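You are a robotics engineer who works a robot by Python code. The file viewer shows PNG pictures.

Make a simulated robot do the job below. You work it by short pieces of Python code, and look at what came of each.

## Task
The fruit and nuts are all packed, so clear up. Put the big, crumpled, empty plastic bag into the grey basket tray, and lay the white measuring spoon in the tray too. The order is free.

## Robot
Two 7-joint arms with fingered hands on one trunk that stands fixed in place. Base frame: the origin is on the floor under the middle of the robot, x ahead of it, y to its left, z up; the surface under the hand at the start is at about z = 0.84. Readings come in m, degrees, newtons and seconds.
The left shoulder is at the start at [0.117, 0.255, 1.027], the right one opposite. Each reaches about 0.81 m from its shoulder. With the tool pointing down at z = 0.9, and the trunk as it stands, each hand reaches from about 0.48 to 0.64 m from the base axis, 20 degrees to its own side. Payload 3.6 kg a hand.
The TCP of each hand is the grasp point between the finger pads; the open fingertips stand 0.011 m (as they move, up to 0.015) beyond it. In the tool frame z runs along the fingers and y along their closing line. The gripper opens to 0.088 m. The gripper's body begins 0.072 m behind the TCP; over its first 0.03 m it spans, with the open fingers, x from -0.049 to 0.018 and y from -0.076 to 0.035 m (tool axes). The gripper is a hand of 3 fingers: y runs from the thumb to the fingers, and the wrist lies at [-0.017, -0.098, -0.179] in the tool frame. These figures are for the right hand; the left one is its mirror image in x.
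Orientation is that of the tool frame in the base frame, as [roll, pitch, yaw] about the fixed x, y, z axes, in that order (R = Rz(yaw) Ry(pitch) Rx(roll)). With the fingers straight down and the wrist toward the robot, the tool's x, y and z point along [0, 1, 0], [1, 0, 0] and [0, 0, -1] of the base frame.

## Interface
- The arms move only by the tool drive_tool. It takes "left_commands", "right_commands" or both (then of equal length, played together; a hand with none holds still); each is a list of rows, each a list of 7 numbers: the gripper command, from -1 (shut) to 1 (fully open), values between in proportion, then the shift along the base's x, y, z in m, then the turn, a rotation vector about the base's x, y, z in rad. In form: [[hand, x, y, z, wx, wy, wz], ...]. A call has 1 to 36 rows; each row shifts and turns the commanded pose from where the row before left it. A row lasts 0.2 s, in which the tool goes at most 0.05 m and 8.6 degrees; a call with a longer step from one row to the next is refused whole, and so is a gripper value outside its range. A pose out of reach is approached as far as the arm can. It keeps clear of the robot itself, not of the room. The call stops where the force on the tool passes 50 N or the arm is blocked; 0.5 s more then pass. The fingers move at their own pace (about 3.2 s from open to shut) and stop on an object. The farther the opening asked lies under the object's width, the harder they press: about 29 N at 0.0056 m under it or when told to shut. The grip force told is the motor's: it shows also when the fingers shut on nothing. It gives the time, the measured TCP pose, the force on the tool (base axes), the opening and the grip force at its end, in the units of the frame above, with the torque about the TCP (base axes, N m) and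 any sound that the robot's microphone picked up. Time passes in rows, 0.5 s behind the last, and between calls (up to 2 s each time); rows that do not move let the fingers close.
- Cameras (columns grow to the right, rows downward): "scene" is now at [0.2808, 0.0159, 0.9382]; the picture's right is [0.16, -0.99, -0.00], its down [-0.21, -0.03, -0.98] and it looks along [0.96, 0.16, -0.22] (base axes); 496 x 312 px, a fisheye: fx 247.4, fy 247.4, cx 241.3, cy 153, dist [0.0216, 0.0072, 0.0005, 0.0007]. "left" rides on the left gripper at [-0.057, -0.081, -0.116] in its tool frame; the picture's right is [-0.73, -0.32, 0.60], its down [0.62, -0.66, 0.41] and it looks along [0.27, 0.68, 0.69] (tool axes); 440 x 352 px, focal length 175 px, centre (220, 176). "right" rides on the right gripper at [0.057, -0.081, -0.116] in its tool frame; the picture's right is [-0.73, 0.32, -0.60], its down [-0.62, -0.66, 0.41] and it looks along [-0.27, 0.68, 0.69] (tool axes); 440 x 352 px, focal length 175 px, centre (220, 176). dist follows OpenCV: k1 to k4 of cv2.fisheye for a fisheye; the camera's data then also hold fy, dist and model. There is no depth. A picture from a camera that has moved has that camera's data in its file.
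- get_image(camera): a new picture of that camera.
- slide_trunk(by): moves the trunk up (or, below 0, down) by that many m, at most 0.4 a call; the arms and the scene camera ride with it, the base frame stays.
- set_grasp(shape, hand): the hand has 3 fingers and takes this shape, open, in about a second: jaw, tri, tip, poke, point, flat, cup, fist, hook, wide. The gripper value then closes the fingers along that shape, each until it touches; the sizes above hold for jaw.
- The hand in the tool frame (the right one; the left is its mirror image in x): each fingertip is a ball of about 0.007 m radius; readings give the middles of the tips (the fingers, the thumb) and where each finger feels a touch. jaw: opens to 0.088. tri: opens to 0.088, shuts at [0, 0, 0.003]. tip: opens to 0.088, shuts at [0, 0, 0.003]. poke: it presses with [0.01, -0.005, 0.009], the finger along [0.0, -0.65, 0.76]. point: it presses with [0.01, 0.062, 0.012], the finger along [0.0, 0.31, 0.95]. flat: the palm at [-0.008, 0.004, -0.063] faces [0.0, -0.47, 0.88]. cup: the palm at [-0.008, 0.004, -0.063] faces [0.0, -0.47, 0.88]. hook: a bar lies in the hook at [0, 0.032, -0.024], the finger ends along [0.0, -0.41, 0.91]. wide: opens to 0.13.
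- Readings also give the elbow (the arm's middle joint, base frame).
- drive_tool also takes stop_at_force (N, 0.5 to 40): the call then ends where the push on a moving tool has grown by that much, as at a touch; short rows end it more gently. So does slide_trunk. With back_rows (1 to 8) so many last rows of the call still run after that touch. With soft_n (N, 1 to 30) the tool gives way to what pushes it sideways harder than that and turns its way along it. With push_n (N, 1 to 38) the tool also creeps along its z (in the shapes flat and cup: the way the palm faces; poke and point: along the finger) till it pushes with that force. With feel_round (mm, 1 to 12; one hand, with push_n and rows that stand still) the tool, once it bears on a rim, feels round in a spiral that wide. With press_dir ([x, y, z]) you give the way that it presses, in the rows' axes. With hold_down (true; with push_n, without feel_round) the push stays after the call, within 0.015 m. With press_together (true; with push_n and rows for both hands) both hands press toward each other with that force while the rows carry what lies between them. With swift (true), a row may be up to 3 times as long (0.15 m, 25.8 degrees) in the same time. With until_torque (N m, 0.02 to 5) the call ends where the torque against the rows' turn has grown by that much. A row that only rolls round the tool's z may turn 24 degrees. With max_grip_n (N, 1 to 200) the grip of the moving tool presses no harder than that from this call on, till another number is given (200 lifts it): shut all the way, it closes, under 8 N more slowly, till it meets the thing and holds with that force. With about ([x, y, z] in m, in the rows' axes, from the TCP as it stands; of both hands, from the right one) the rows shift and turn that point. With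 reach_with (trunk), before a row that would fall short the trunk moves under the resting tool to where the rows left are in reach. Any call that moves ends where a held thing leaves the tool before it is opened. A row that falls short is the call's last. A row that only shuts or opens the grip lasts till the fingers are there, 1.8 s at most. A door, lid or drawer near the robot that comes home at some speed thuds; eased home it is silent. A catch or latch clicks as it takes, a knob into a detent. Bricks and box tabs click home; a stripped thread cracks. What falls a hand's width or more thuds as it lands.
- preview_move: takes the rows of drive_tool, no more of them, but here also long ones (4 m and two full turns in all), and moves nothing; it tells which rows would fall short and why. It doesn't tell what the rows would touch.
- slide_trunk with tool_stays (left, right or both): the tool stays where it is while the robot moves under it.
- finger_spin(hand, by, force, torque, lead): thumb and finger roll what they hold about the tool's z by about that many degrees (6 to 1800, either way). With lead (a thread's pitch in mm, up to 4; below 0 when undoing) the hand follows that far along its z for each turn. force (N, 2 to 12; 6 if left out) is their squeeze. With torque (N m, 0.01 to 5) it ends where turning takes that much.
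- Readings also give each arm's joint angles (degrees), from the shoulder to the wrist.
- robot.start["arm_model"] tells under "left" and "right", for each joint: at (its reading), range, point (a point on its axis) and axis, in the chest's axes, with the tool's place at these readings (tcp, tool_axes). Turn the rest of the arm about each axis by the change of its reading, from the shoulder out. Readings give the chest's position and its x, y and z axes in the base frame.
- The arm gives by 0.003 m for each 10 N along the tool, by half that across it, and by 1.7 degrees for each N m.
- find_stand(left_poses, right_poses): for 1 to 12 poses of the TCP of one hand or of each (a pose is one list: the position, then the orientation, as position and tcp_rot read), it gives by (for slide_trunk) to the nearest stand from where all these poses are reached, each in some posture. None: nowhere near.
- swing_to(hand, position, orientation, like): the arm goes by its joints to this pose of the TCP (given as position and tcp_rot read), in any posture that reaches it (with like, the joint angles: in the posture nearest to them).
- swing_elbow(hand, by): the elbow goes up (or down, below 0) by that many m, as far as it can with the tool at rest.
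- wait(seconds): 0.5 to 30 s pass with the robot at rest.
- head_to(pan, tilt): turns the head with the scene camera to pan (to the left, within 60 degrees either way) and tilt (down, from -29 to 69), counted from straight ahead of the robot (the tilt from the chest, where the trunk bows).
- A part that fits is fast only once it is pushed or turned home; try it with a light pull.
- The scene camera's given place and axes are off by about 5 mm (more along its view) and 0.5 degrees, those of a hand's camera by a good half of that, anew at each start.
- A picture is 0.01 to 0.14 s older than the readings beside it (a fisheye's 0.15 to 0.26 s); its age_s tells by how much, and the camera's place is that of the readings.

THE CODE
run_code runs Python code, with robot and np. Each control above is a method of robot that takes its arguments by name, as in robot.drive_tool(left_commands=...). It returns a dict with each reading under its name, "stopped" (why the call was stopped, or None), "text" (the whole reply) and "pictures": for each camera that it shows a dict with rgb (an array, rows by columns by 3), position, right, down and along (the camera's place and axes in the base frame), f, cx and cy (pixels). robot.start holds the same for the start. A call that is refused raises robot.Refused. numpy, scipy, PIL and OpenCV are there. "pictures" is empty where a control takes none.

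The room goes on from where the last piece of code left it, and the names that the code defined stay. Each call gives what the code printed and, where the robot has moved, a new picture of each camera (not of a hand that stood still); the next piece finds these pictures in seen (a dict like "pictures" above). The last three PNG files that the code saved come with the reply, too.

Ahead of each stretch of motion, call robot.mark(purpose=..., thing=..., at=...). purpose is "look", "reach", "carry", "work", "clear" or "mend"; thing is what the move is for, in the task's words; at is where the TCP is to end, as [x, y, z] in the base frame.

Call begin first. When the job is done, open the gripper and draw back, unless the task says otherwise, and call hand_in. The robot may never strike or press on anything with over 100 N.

Request:
begin()

```text
The code runs in /workdir/runs/start0.
t: 0.0
left_position: [0.5243, 0.2283, 1.1661]
left_tcp_rot: [-179.8, 0.0, 90.0]
left_ft_force: [0.4, -0.5, -0.3]
left_wrist_torque: [-0.02, 0.02, -0.01]
left_width: 0.0877
left_grip_force: 0.0
left_shape: jaw
left_fingertips: [[-0.0107, 0.0506, 0.0026], [0.0101, 0.051, 0.003], [0.0002, -0.0511, 0.0012]]
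left_joint angles: [127.5, 39.4, -56.0, 96.8, 80.9, -115.5, 52.1]
left_elbow: [0.3468, 0.4333, 1.1429]
right_position: [0.5036, -0.1352, 1.1516]
right_tcp_rot: [-179.8, -0.1, 90.0]
right_ft_force: [0.0, 0.7, -0.2]
right_wrist_torque: [-0.01, 0.01, -0.01]
right_width: 0.0878
right_grip_force: 0.1
right_shape: jaw
right_fingertips: [[0.0097, 0.0506, 0.0024], [-0.0105, 0.0516, 0.0034], [0.0003, -0.0512, 0.0014]]
right_joint angles: [129.3, 28.5, -59.7, 100.1, 82.5, -115.5, 66.9]
right_elbow: [0.3723, -0.3815, 1.1609]
trunk travel left (down, up): [-0.173, 0.584]
chest position: [0.1012, 0.0007, 1.0312]
chest axes: [[0.9663, -0.0003, -0.2576], [0.0002, 1.0, -0.0003], [0.2576, 0.0002, 0.9663]]
head pan, tilt: [9.3, 12.3]
at 0 s; pictures: scene, right, left
```

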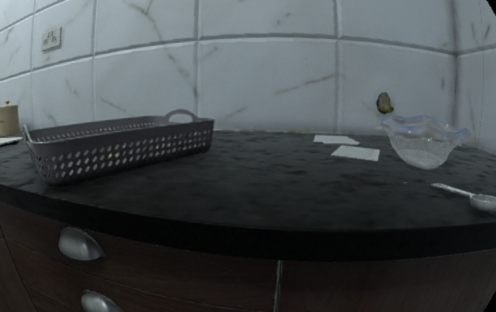

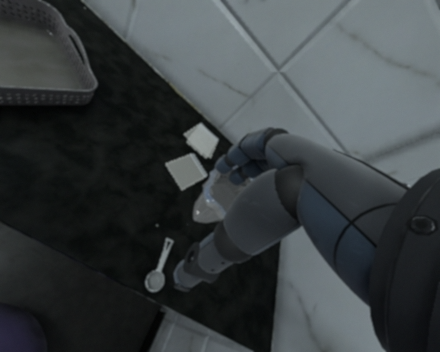

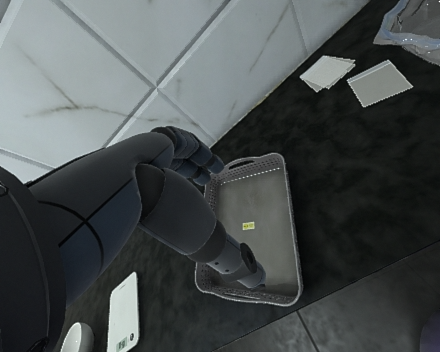

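```python
import numpy as np, cv2
from PIL import Image
S=robot.start
print([k for k in S.keys()])
for c,p in S['pictures'].items():
    print(c,{k:(v if k!='rgb' else v.shape) for k,v in p.items()})
print(S['arm_model'])
def save(p,name,sc=3,crop=None,gam=1.0):
    im=p['rgb'] if isinstance(p,dict) else p
    if crop: im=im[crop[1]:crop[3],crop[0]:crop[2]]
    im=(255*(im/255.)**gam).astype(np.uint8)
    im=cv2.resize(im,None,fx=sc,fy=sc,interpolation=cv2.INTER_CUBIC)
    Image.fromarray(im).save(name)
for c in ['scene','right','left']:
    save(S['pictures'][c],c+'.png',3,gam=0.7)
```

```text
['stopped', 'text', 't', 'left_position', 'left_tcp_rot', 'left_ft_force', 'left_wrist_torque', 'left_width', 'left_grip_force', 'left_shape', 'left_fingertips', 'left_joint angles', 'left_elbow', 'right_position', 'right_tcp_rot', 'right_ft_force', 'right_wrist_torque', 'right_width', 'right_grip_force', 'right_shape', 'right_fingertips', 'right_joint angles', 'right_elbow', 'trunk travel left (down, up)', 'chest position', 'chest axes', 'head pan, tilt', 'pictures', 'arm_model']
scene {'position': array([0.2808, 0.0159, 0.9382]), 'right': array([ 1.622e-01, -9.868e-01, -4.000e-04]), 'down': array([-0.2149, -0.0349, -0.976 ]), 'along': array([ 0.9631,  0.1584, -0.2178]), 'f': 247.4, 'cx': 241.3, 'cy': 153.0, 'fy': 247.4, 'dist': array([0.0216, 0.0072, 0.0005, 0.0007]), 'model': 'fisheye', 'age_s': 0.236, 'rgb': (312, 496, 3)}
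right {'position': array([ 0.425 , -0.0788,  1.2684]), 'right': array([ 0.3189, -0.7341,  0.5994]), 'down': array([-0.6649, -0.624 , -0.4105]), 'along': array([ 0.6755, -0.2677, -0.6871]), 'f': 174.8, 'cx': 220.0, 'cy': 176.0, 'age_s': 0.042, 'rgb': (352, 440, 3)}
left {'position': array([0.4444, 0.1731, 1.2836]), 'right': array([-0.3196, -0.7346, -0.5985]), 'down': array([-0.6649,  0.6238, -0.4107]), 'along': array([ 0.6751,  0.2667, -0.6879]), 'f': 174.8, 'cx': 220.0, 'cy': 176.0, 'age_s': 0.034, 'rgb': (352, 440, 3)}
{'left': {'at': [127.48, 39.36, -56.01, 96.81, 80.94, -115.52, 52.05], 'range': [[-66.0, 170.0], [-23.0, 147.0], [-147.0, 147.0], [2.0, 144.0], [-164.0, 164.0], [-115.0, 115.0], [-172.0, 172.0]], 'point': [[0.0153, 0.1863, 0.0002], [0.0153, 0.2543, 0.0002], [0.0725, 0.3137, 0.0445], [0.2082, 0.4335, 0.1701], [0.2263, 0.384, 0.2512], [0.2264, 0.2446, 0.3887], [0.2698, 0.2446, 0.3549]], 'axis': [[0.0001, -1.0, -0.0003], [-0.612, -0.0002, 0.7909], [-0.6114, -0.6341, -0.4733], [0.7879, -0.432, -0.4389], [-0.0008, 0.712, -0.7022], [-0.4842, -0.6147, -0.6227], [-0.7892, -0.0004, 0.6141]], 'slides': [False, False, False, False, False, False, False], 'tcp': [0.3675, 0.2279, 0.2414], 'tool_axes': [[-0.0001, 1.0, 0.0005], [0.9654, 0.0, 0.2607], [0.2607, 0.0005, -0.9654]]}, 'right': {'at': [129.32, 28.47, -59.68, 100.1, 82.52, -115.51, 66.94], 'range': [[-66.0, 170.0], [-23.0, 147.0], [-147.0, 147.0], [2.0, 144.0], [-164.0, 164.0], [-115.0, 115.0], [-172.0, 172.0]], 'point': [[0.0153, -0.1869, 0.0001], [0.0153, -0.2549, 0.0], [0.0788, -0.2995, 0.0525], [0.2266, -0.3815, 0.1937], [0.2347, -0.3148, 0.2632], [0.2106, -0.1521, 0.3696], [0.254, -0.1521, 0.3358]], 'axis': [[0.0001, -1.0, -0.0003], [0.6371, 0.0002, -0.7708], [0.6776, -0.4768, 0.5599], [-0.7354, -0.4439, 0.512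], [-0.1232, 0.8305, 0.5432], [0.565, -0.3913, 0.7264], [0.7894, 0.0, -0.6139]], 'slides': [False, False, False, False, False, False, False], 'tcp': [0.3517, -0.1354, 0.2223], 'tool_axes': [[-0.0003, 1.0, -0.0003], [0.9654, 0.0004, 0.2609], [0.2609, -0.0002, -0.9654]]}}
at 0 s; pictures: scene.png, right.png, left.png
```

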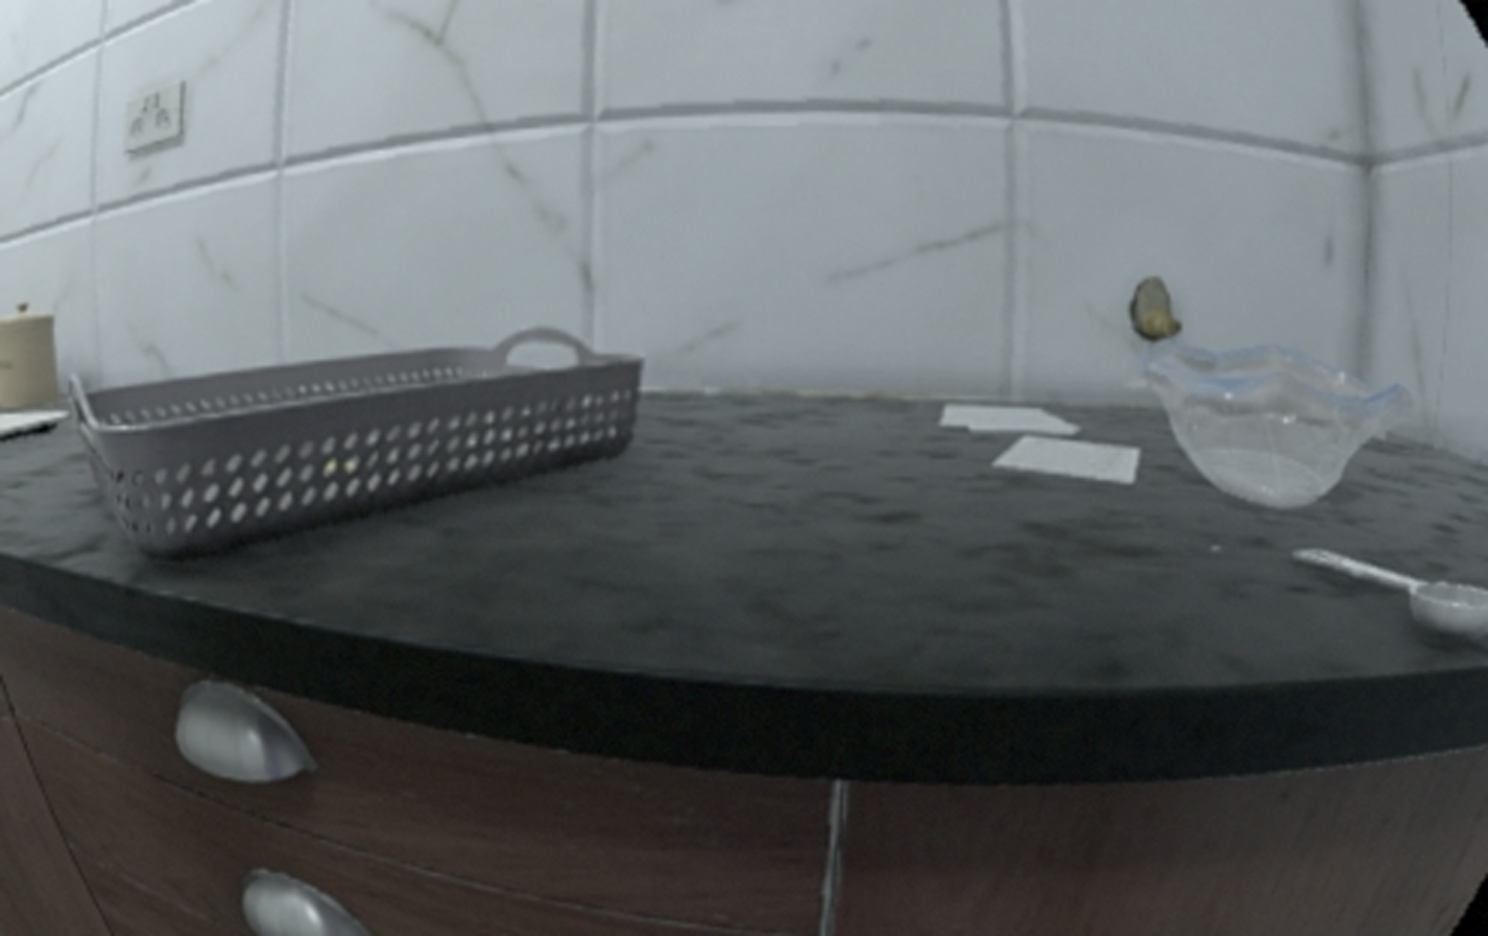

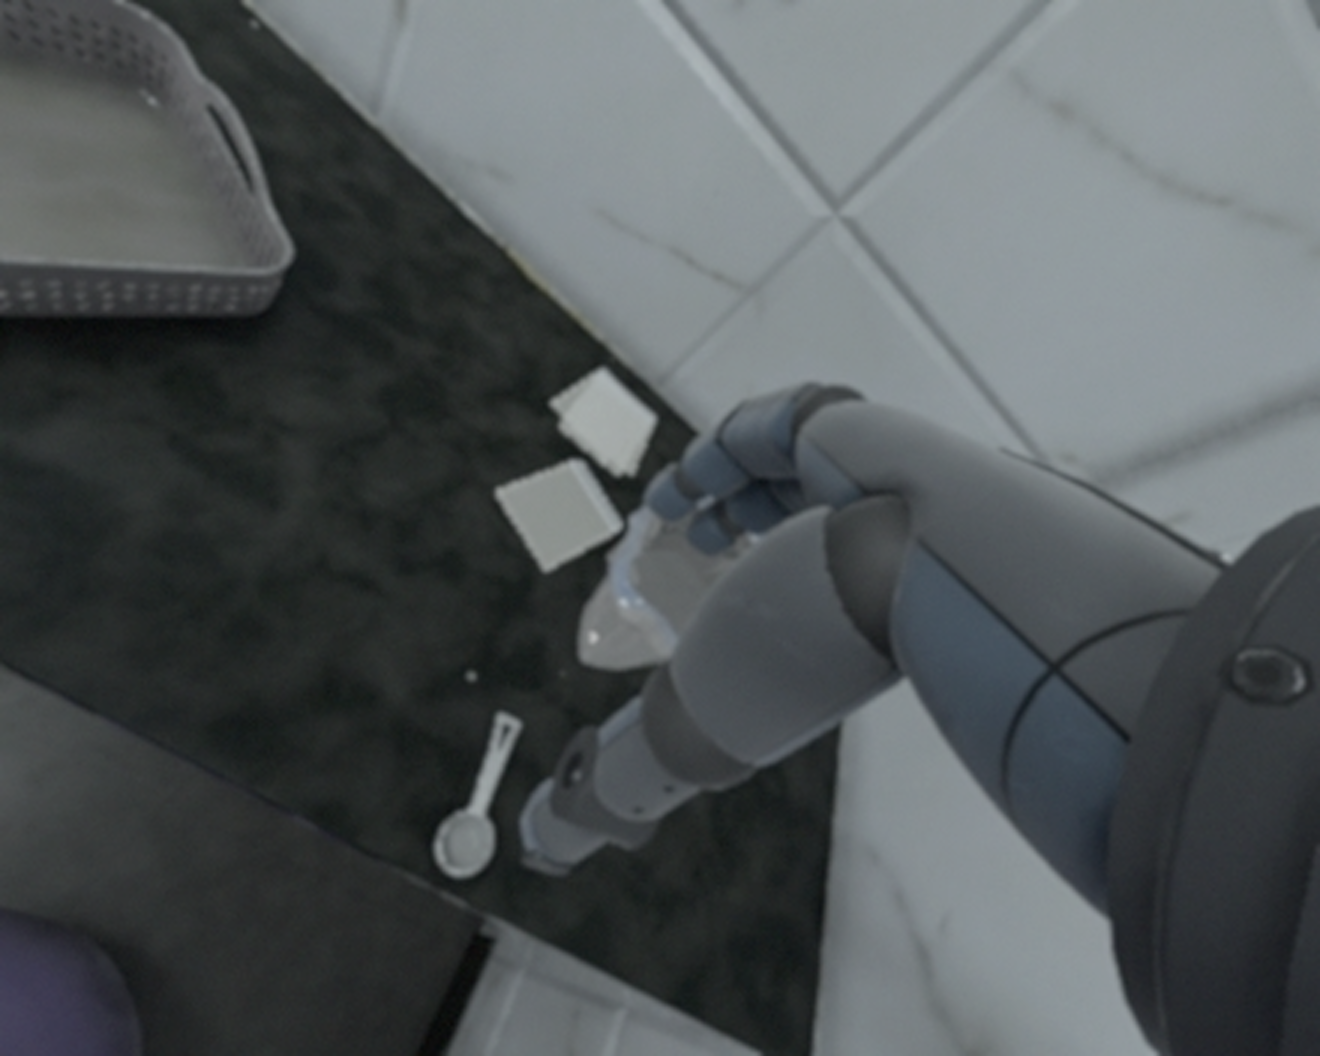

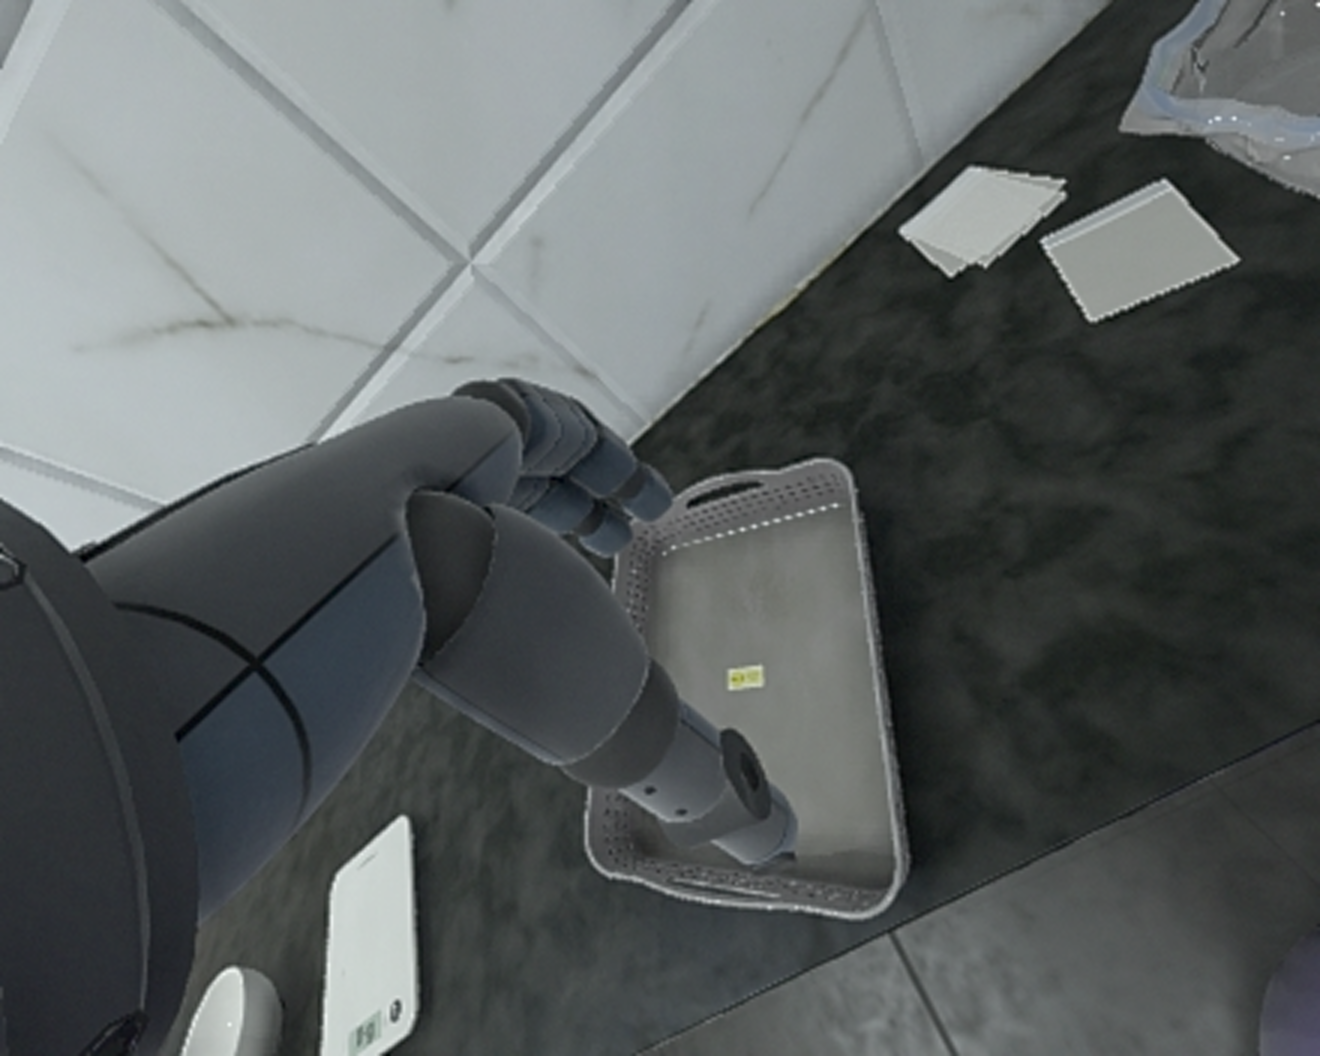

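```python
def ray(p,u,v):
    x=(u-p['cx'])/p['f']; y=(v-p['cy'])/p.get('fy',p['f'])
    if p.get('model')=='fisheye':
        rd=np.hypot(x,y); th=rd; k=p['dist']
        for _ in range(20):
            th=rd/(1+k[0]*th**2+k[1]*th**4+k[2]*th**6+k[3]*th**8)
        s=np.sin(th)/max(rd,1e-9); d=np.array([x*s,y*s,np.cos(th)])
    else: d=np.array([x,y,1.]); d/=np.linalg.norm(d)
    return d[0]*np.array(p['right'])+d[1]*np.array(p['down'])+d[2]*np.array(p['along'])
def onz(p,u,v,z):
    d=ray(p,u,v); o=np.array(p['position']); return o+d*(z-o[2])/d[2]
def proj(p,P):
    P=np.asarray(P,float); q=P-np.array(p['position'])
    x=q@np.array(p['right']); y=q@np.array(p['down']); z=q@np.array(p['along'])
    if p.get('model')=='fisheye':
        r=np.hypot(x,y); th=np.arctan2(r,z); k=p['dist']
        rd=th*(1+k[0]*th**2+k[1]*th**4+k[2]*th**6+k[3]*th**8); s=rd/np.maximum(r,1e-9)
        return np.stack([p['cx']+p['f']*x*s,p['cy']+p['fy']*y*s],-1)
    z=np.where(z>1e-3,z,np.nan)
    return np.stack([p['cx']+p['f']*x/z,p['cy']+p['f']*y/z],-1)
def tri(obs):
    A=np.zeros((3,3));b=np.zeros(3)
    for p,u,v in obs:
        d=ray(p,u,v);M=np.eye(3)-np.outer(d,d);A+=M;b+=M@np.array(p['position'])
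    X=np.linalg.solve(A,b)
    return X.round(4),[(proj(p,X)-[u,v]).round(1) for p,u,v in obs]
def ortho(p,z,xr,yr,res=0.001,gam=0.7,grid=0.05):
    xs=np.arange(xr[1],xr[0],-res); ys=np.arange(yr[1],yr[0],-res)
    X,Y=np.meshgrid(xs,ys,indexing='ij')
    uv=np.nan_to_num(proj(p,np.stack([X,Y,np.full_like(X,z)],-1)),nan=-10).astype(np.float32)
    im=cv2.remap(p['rgb'],uv[...,0],uv[...,1],cv2.INTER_CUBIC)
    im=np.ascontiguousarray((255*(im/255.)**gam).astype(np.uint8))
    ov=im.copy()
    for x in np.arange(np.ceil(xr[0]/grid)*grid,xr[1],grid):
        r=int(round((xr[1]-x)/res)); cv2.line(ov,(0,r),(im.shape[1],r),(255,255,0),1); cv2.putText(im,'%.2f'%x,(2,r-2),0,0.4,(255,255,0),1)
    for y in np.arange(np.ceil(yr[0]/grid)*grid,yr[1],grid):
        c=int(round((yr[1]-y)/res)); cv2.line(ov,(c,0),(c,im.shape[0]),(255,255,0),1); cv2.putText(im,'%.2f'%y,(c+2,12),0,0.4,(255,255,0),1)
    return cv2.addWeighted(im,0.8,ov,0.2,0)
P0=S['pictures']
for c in ['right','left','scene']:
    Image.fromarray(ortho(P0[c],0.84,(0.35,1.05),(-0.55,0.65))).save('o_'+c+'.png')
sc,r,l=P0['scene'],P0['right'],P0['left']
f=lambda a:(a+0.5)/3-0.5
print(tri([(r,f(497),f(492)),(l,f(1091),f(320)),(sc,f(993),f(464))]))
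print(tri([(r,f(546),f(572)),(l,f(1240),f(259)),(sc,f(1134),f(483))]))
print(tri([(r,f(580),f(459)),(l,f(1041),f(241)),(sc,f(1026),f(436))]))
print(tri([(r,f(509),f(716)),(sc,f(1305),f(552))]))
print(tri([(r,f(464),f(843)),(sc,f(1455),f(595))]))
```

```text
(array([ 0.7399, -0.079 ,  0.8398]), [array([0.8, 0.9]), array([-0.9,  1.2]), array([-0.4, -1. ])])
(array([ 0.7025, -0.1612,  0.8393]), [array([0.8, 0.6]), array([-1.1,  1.6]), array([-0.2, -0.9])])
(array([ 0.8446, -0.1247,  0.8402]), [array([0.6, 1.2]), array([-1.1,  0.9]), array([-0.7, -0.9])])
(array([ 0.5713, -0.1981,  0.8399]), [array([0.3, 0.6]), array([-1.1, -0.2])])
(array([ 0.4817, -0.2095,  0.8537]), [array([ 0. , -0.2]), array([0.3, 0. ])])
at 0 s; pictures: o_right.png, o_left.png, o_scene.png
```

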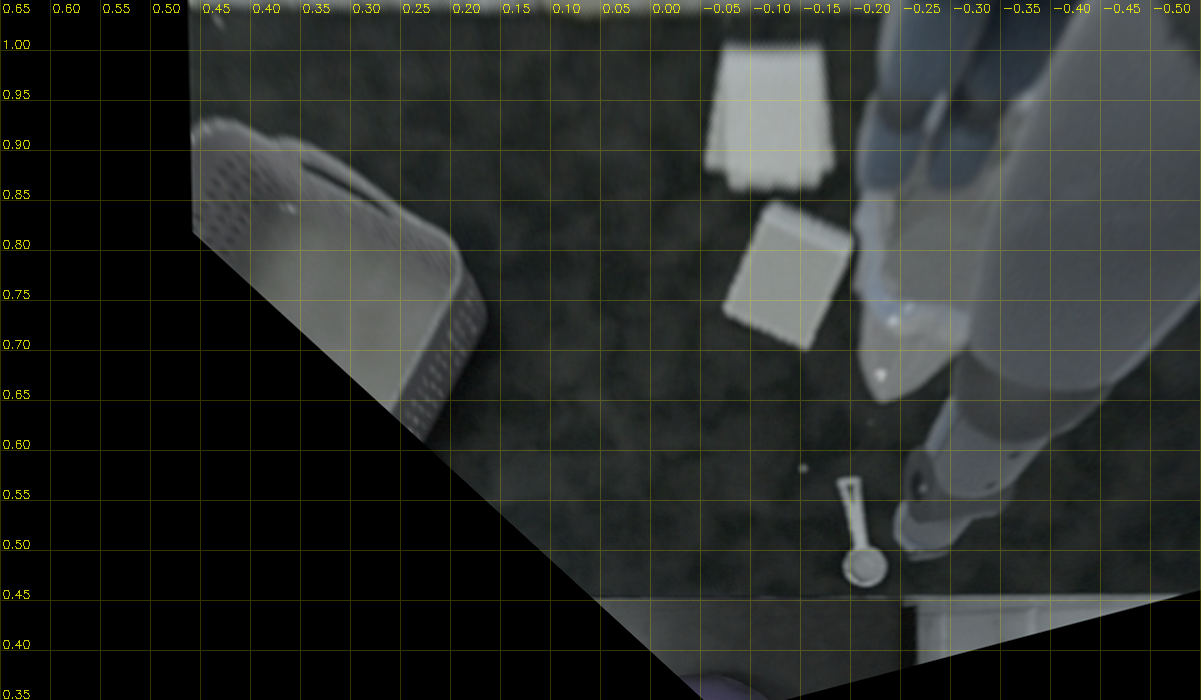

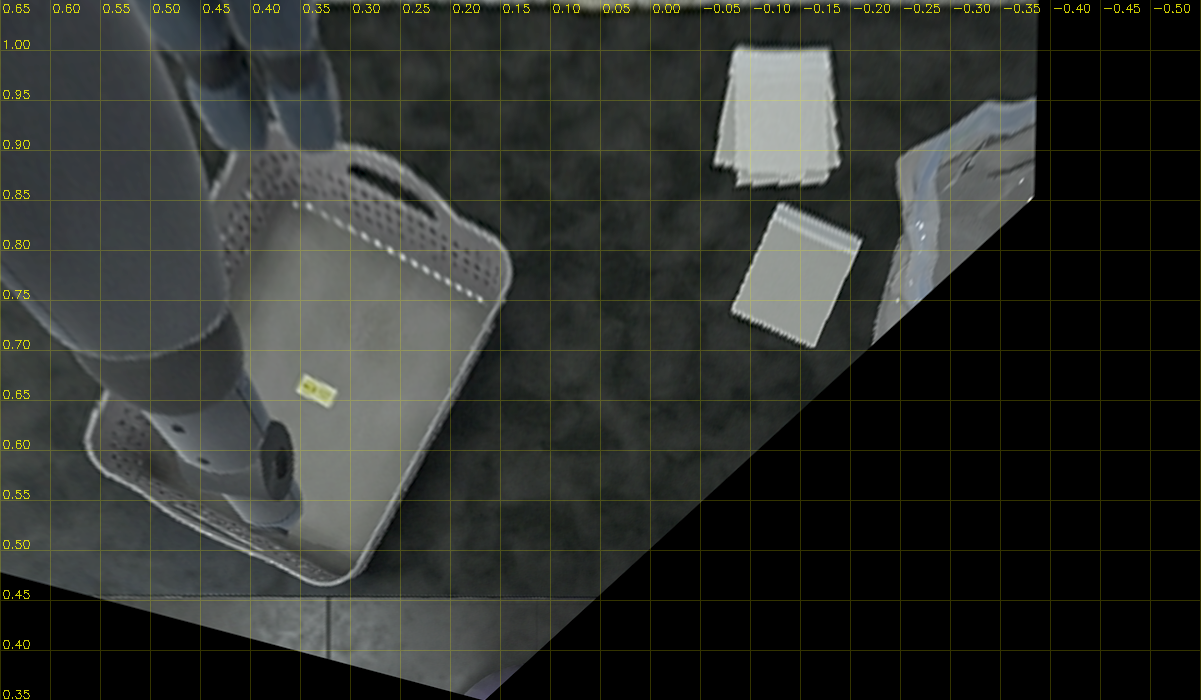

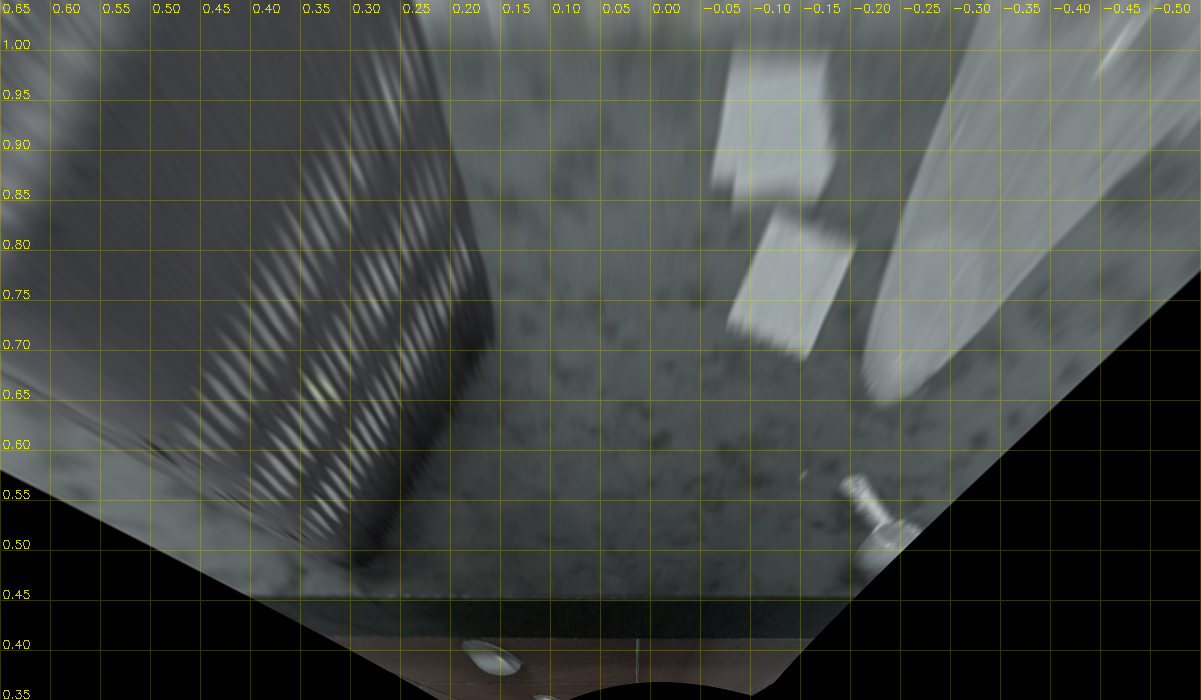

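```python
robot.mark(purpose="look",thing="big plastic bag and white measuring spoon",at=S['right_position'])
R=robot.head_to(pan=-28,tilt=12)
print(R['text'])
def avg(cam,n=6):
    ps=[robot.get_image(camera=cam)['pictures'][cam] for _ in range(n)]
    p=dict(ps[-1]); p['rgb']=np.mean([q['rgb'].astype(float) for q in ps],0).round().astype(np.uint8); return p
s1=avg('scene'); r0=avg('right'); l0=avg('left')
print({k:v for k,v in s1.items() if k!='rgb'})
save(s1,'a.png',6,crop=(180,70,420,230),gam=0.8)
save(r0,'b.png',7,crop=(130,140,280,305),gam=0.8)
save(l0,'c.png',10,crop=(340,0,440,90),gam=0.8)
```

```text
t: 1.4
left_position: [0.5246, 0.2286, 1.1657]
left_tcp_rot: [-179.8, 0.0, 90.0]
left_ft_force: [-0.4, -0.1, -0.4]
left_wrist_torque: [0.0, 0.0, 0.0]
left_width: 0.0877
left_grip_force: 0.1
left_shape: jaw
left_fingertips: [[-0.0107, 0.0506, 0.0026], [0.0101, 0.051, 0.003], [0.0002, -0.0511, 0.0012]]
left_joint angles: [127.4, 39.4, -56.0, 96.8, 80.9, -115.5, 52.0]
left_elbow: [0.3457, 0.4338, 1.1408]
right_position: [0.504, -0.1349, 1.1513]
right_tcp_rot: [-179.8, 0.0, 90.0]
right_ft_force: [1.1, 0.4, 0.2]
right_wrist_torque: [-0.01, 0.02, 0.01]
right_width: 0.0878
right_grip_force: 0.1
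right_shape: jaw
right_fingertips: [[0.0097, 0.0506, 0.0024], [-0.0105, 0.0516, 0.0034], [0.0003, -0.0512, 0.0014]]
right_joint angles: [129.3, 28.4, -59.7, 100.0, 82.5, -115.5, 66.9]
right_elbow: [0.3723, -0.3815, 1.1609]
trunk travel left (down, up): [-0.173, 0.584]
chest position: [0.1012, 0.0006, 1.0312]
chest axes: [[0.9663, -0.0001, -0.2576], [0.0, 1.0, -0.0002], [0.2576, 0.0002, 0.9663]]
head pan, tilt: [-28.0, 22.8]
cut short: leg 1
{'position': array([ 0.27  , -0.0447,  0.9205]), 'right': array([-0.4688, -0.8833,  0.0023]), 'down': array([-0.3469,  0.1818, -0.9201]), 'along': array([ 0.8123, -0.4322, -0.3916]), 'f': 247.4, 'cx': 241.3, 'cy': 153.0, 'fy': 247.4, 'dist': array([0.0216, 0.0072, 0.0005, 0.0007]), 'model': 'fisheye', 'age_s': 0.228}
at 1 s; pictures: scene, a.png, b.png, c.png
```

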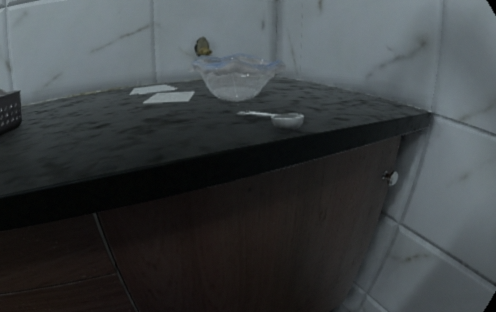

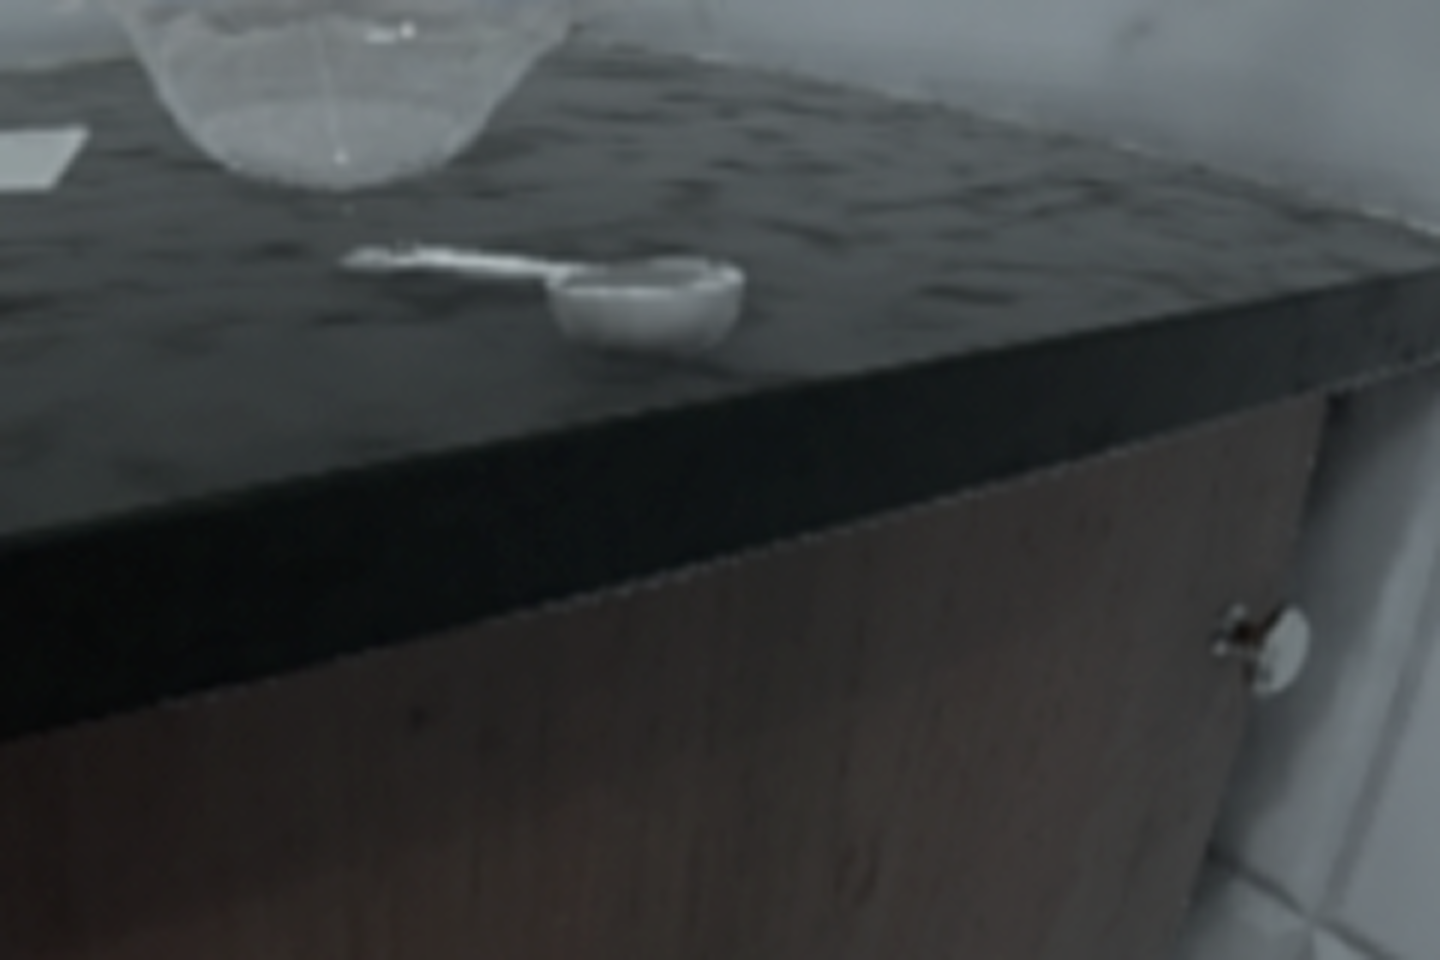

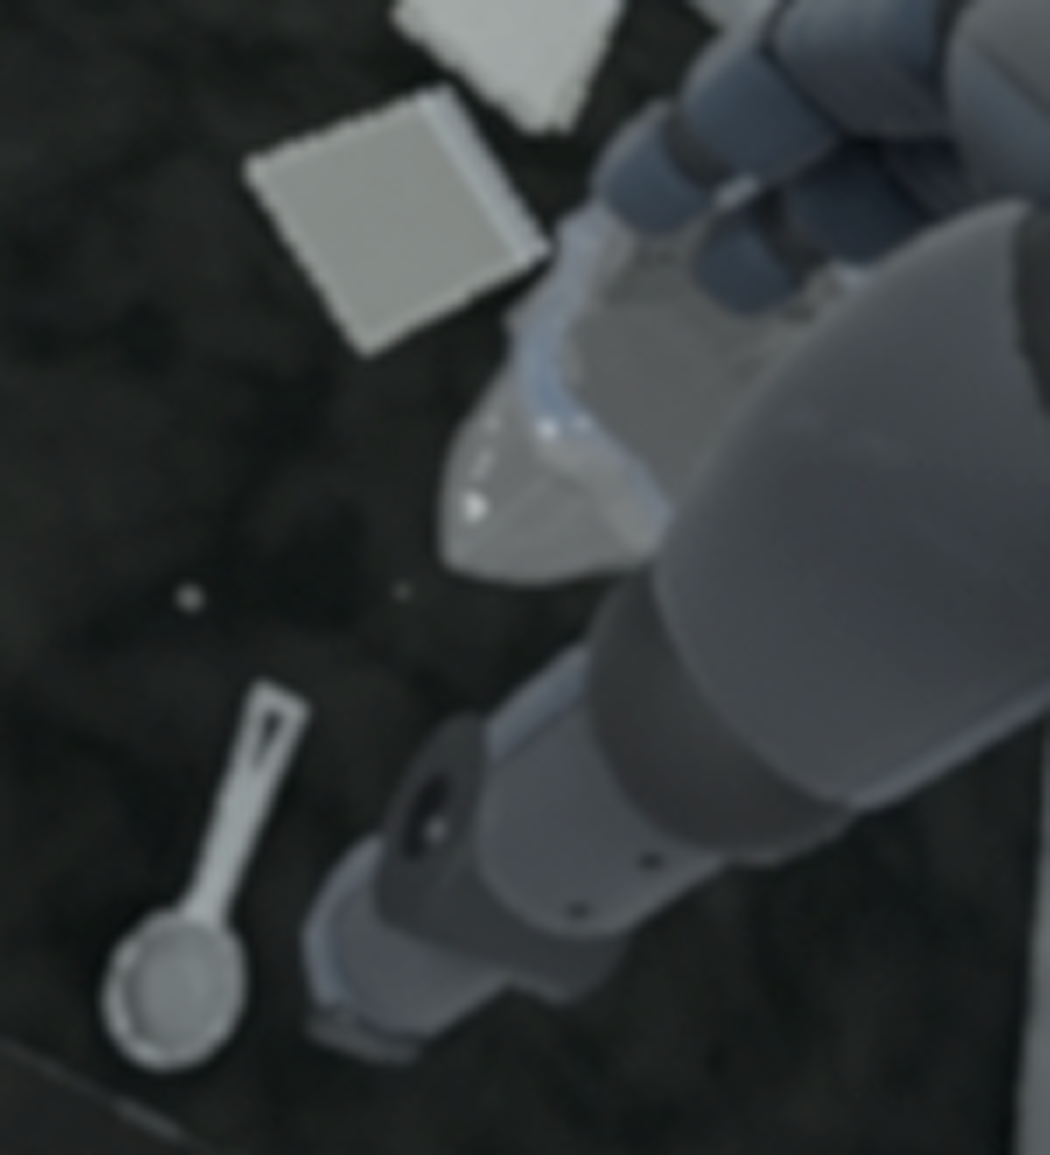

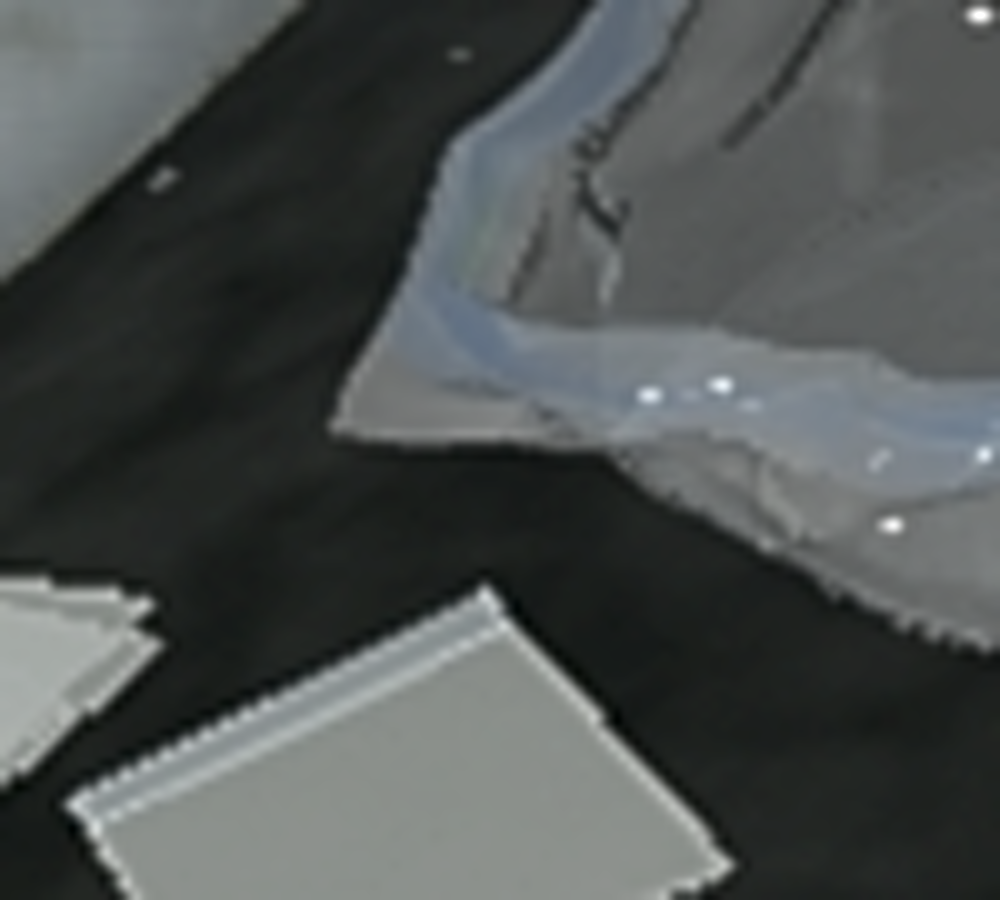

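```python
print(R['stopped'])
def stretch(p,name,sc,crop,lo=None,hi=None):
    im=(p['rgb'] if isinstance(p,dict) else p)[crop[1]:crop[3],crop[0]:crop[2]].astype(float)
    lo=np.percentile(im,0.5) if lo is None else lo; hi=np.percentile(im,99.8) if hi is None else hi
    im=np.clip((im-lo)/(hi-lo),0,1)*255
    im=np.ascontiguousarray(cv2.resize(im.astype(np.uint8),None,fx=sc,fy=sc,interpolation=cv2.INTER_CUBIC))
    for u in range((crop[0]//10+1)*10,crop[2],10):
        c=int((u-crop[0]+0.5)*sc); cv2.line(im,(c,0),(c,8),(255,255,0),1); cv2.putText(im,str(u),(c-12,22),0,0.4,(255,255,0),1)
    for v in range((crop[1]//10+1)*10,crop[3],10):
        c=int((v-crop[1]+0.5)*sc); cv2.line(im,(0,c),(8,c),(255,255,0),1); cv2.putText(im,str(v),(10,c+4),0,0.4,(255,255,0),1)
    Image.fromarray(im).save(name); return im
stretch(s1,'a.png',10,(180,35,320,140))
stretch(sc,'b.png',10,(366,100,496,220))
stretch(sc,'c.png',6,(0,90,230,200));
```

```text
None
at 1 s; pictures: a.png, b.png, c.png
```

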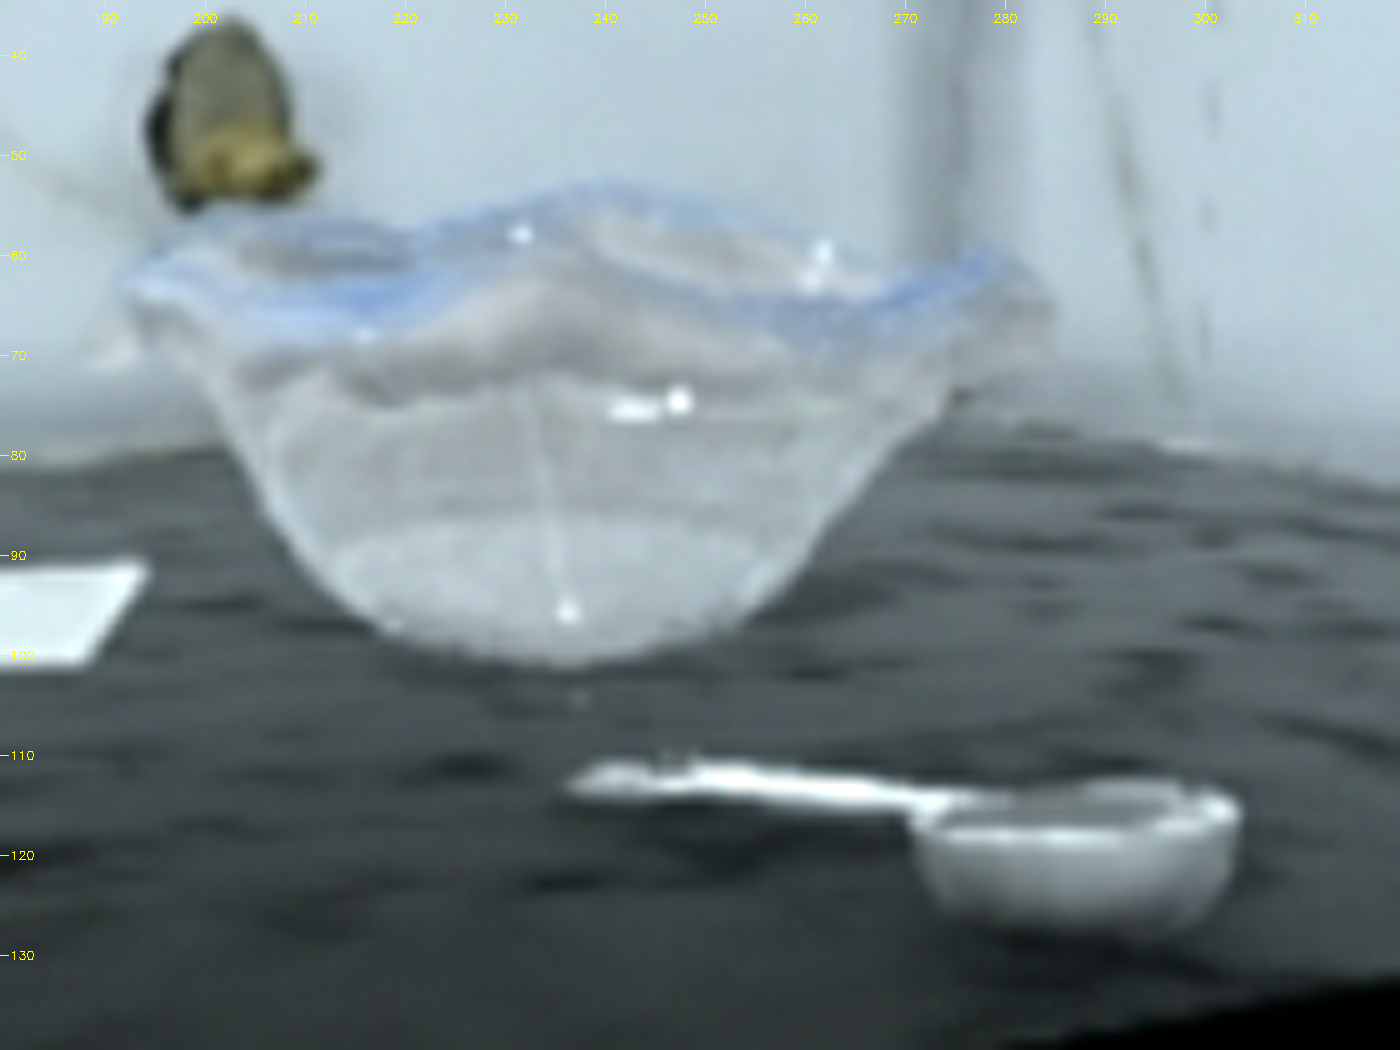

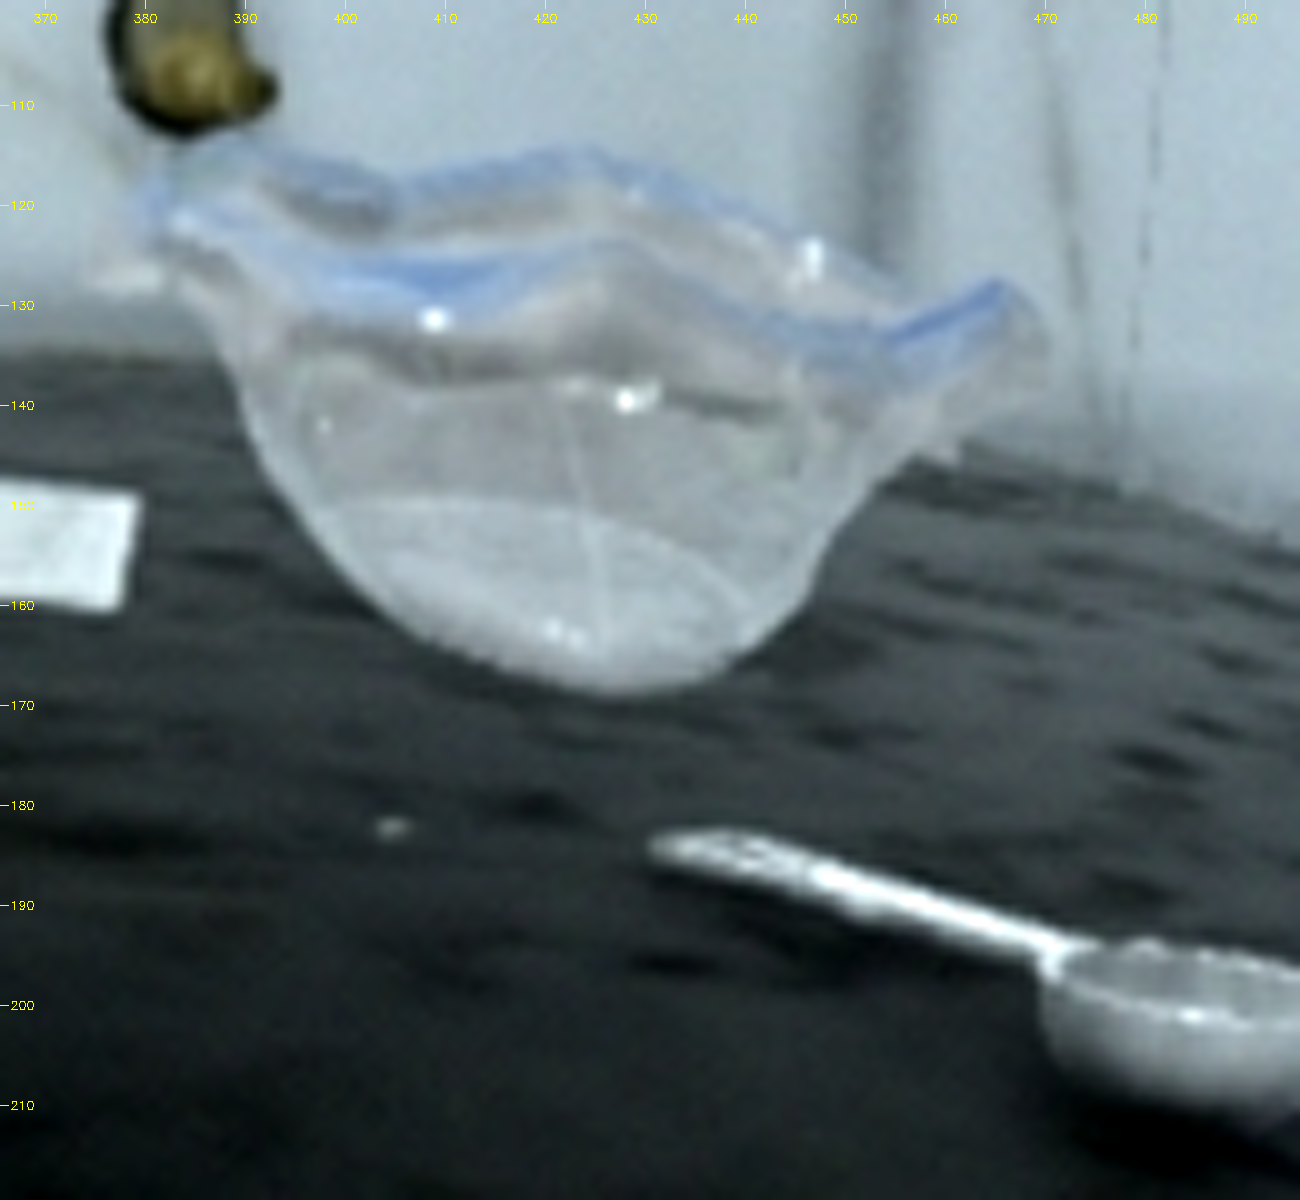

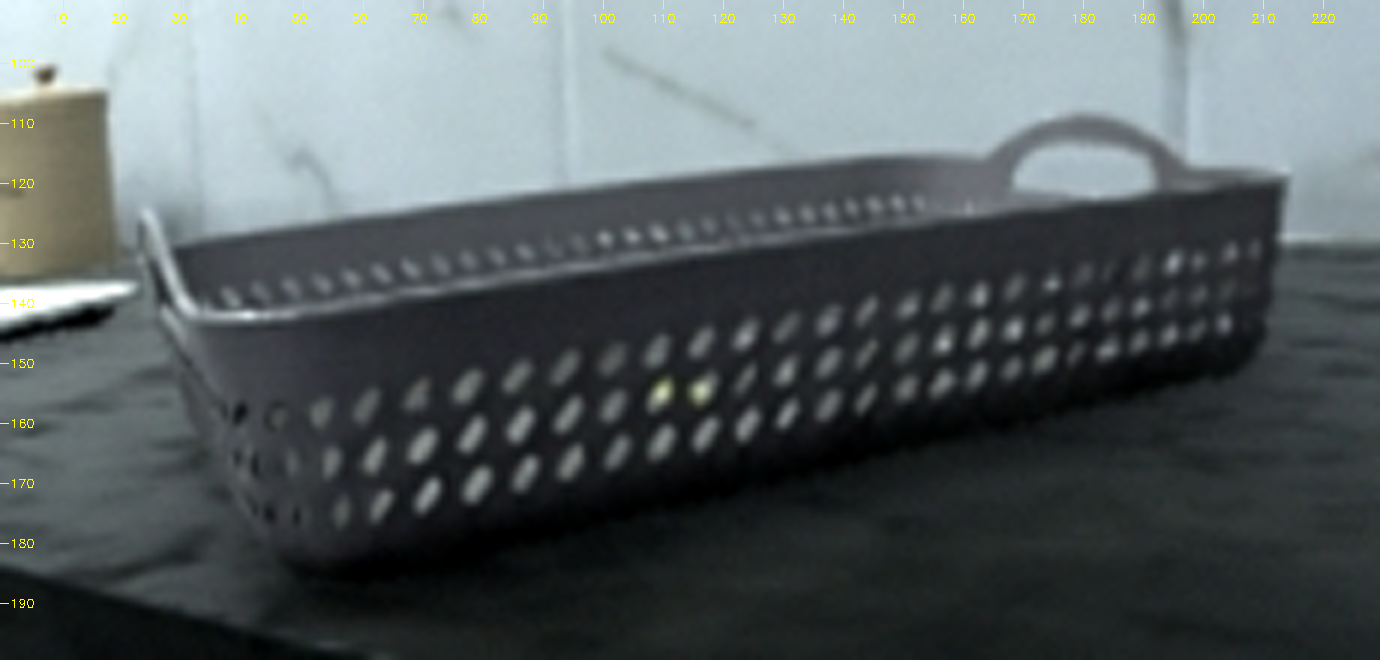

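```python
print('bag left tip',tri([(s1,189,70.3),(sc,375,128),(l0,372.8,42.5)]))
print('near crest',tri([(s1,236,59),(sc,427,124)]))
print('far crest',tri([(s1,240,53),(sc,423,114.5)]))
print('right crest',tri([(s1,278.5,60),(sc,465.5,128)]))
print('near bottom',tri([(s1,236,100),(sc,426.5,167.5),(r0,130+450/7-.5,140+565/7-.5)]))
print('spoon bowl',tri([(s1,287.2,115.6),(r0,130+175/7-.5,140+990/7-.5)]))
print('spoon end',tri([(s1,241,112.2),(sc,436,183.6),(r0,130+283/7-.5,140+697/7-.5)]))
print('spoon neck',tri([(s1,273.5,114.3),(sc,472,194.3),(r0,130+205/7-.5,140+915/7-.5)]))
print('tray handle top',tri([(sc,180,109),(r0,f(243),f(135)),(l0,f(718),f(474))]))
print('label',tri([(sc,113,154.7),(l0,f(745),f(677))]))
for z in [0.89,0.895,0.9,0.905]:
    print(z,[onz(sc,u,v,z).round(3)[:2] for u,v in [(60,140.7),(100,134.3),(150,126),(200,120.3)]],[onz(l0,f(u),f(v),z).round(3)[:2] for u,v in [(904,850),(880,670),(856,500)]],[onz(r0,f(u),f(v),z).round(3)[:2] for u,v in [(10,265),(250,272)]])
Image.fromarray(ortho(l0,0.90,(0.4,0.95),(0.05,0.6),res=0.0006)).save('a.png')
Image.fromarray(np.hstack([ortho(r0,0.915,(0.55,0.95),(-0.45,-0.1),res=0.0006),ortho(l0,0.915,(0.55,0.95),(-0.45,-0.1),res=0.0006)])).save('b.png')
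Image.fromarray(ortho(r0,0.853,(0.43,0.6),(-0.29,-0.12),res=0.0002,grid=0.01)).save('c.png')
```

```text
bag left tip (array([ 0.8502, -0.2099,  0.8811]), [array([-0.9,  0.5]), array([ 0.6, -0. ]), array([ 0.3, -0.6])])
near crest (array([ 0.7383, -0.2812,  0.9075]), [array([0.1, 0.3]), array([-0.1, -0.3])])
far crest (array([ 0.9563, -0.4051,  0.9197]), [array([0.2, 0.3]), array([-0.1, -0.4])])
right crest (array([ 0.7582, -0.4047,  0.9051]), [array([0.3, 0.2]), array([-0.2, -0.3])])
near bottom (array([ 0.6476, -0.2332,  0.8408]), [array([-0.9, -0.4]), array([0. , 0.6]), array([0.3, 0.4])])
spoon bowl (array([ 0.4803, -0.212 ,  0.8529]), [array([-1.7,  0.2]), array([0.4, 0.9])])
spoon end (array([ 0.5708, -0.2016,  0.839 ]), [array([-1.6, -0.5]), array([-0.4,  0.6]), array([0.6, 0.9])])
spoon neck (array([ 0.5019, -0.2091,  0.85  ]), [array([-1.2, -0. ]), array([0.7, 0.3]), array([0.2, 0.2])])
tray handle top (array([0.8027, 0.2396, 0.9192]), [array([ 1. , -0.9]), array([1.8, 0.5]), array([-0.3,  2. ])])
label (array([0.661 , 0.3322, 0.8394]), [array([-1. ,  0.2]), array([ 0.2, -0.8])])
0.89 [array([0.533, 0.329]), array([0.594, 0.298]), array([0.702, 0.263]), array([0.816, 0.199])] [array([0.483, 0.273]), array([0.581, 0.221]), array([0.707, 0.155])] [array([0.615, 0.217]), array([0.722, 0.164])]
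0.895 [array([0.507, 0.296]), array([0.561, 0.269]), array([0.658, 0.238]), array([0.76, 0.18])] [array([0.483, 0.272]), array([0.579, 0.221]), array([0.704, 0.155])] [array([0.612, 0.213]), array([0.718, 0.161])]
0.9 [array([0.481, 0.264]), array([0.529, 0.239]), array([0.614, 0.212]), array([0.705, 0.161])] [array([0.482, 0.27 ]), array([0.577, 0.22 ]), array([0.7  , 0.156])] [array([0.61 , 0.209]), array([0.714, 0.158])]
0.905 [array([0.455, 0.232]), array([0.496, 0.21 ]), array([0.571, 0.186]), array([0.649, 0.142])] [array([0.482, 0.269]), array([0.575, 0.219]), array([0.697, 0.156])] [array([0.607, 0.205]), array([0.71 , 0.154])]
at 1 s; pictures: a.png, b.png, c.png
```

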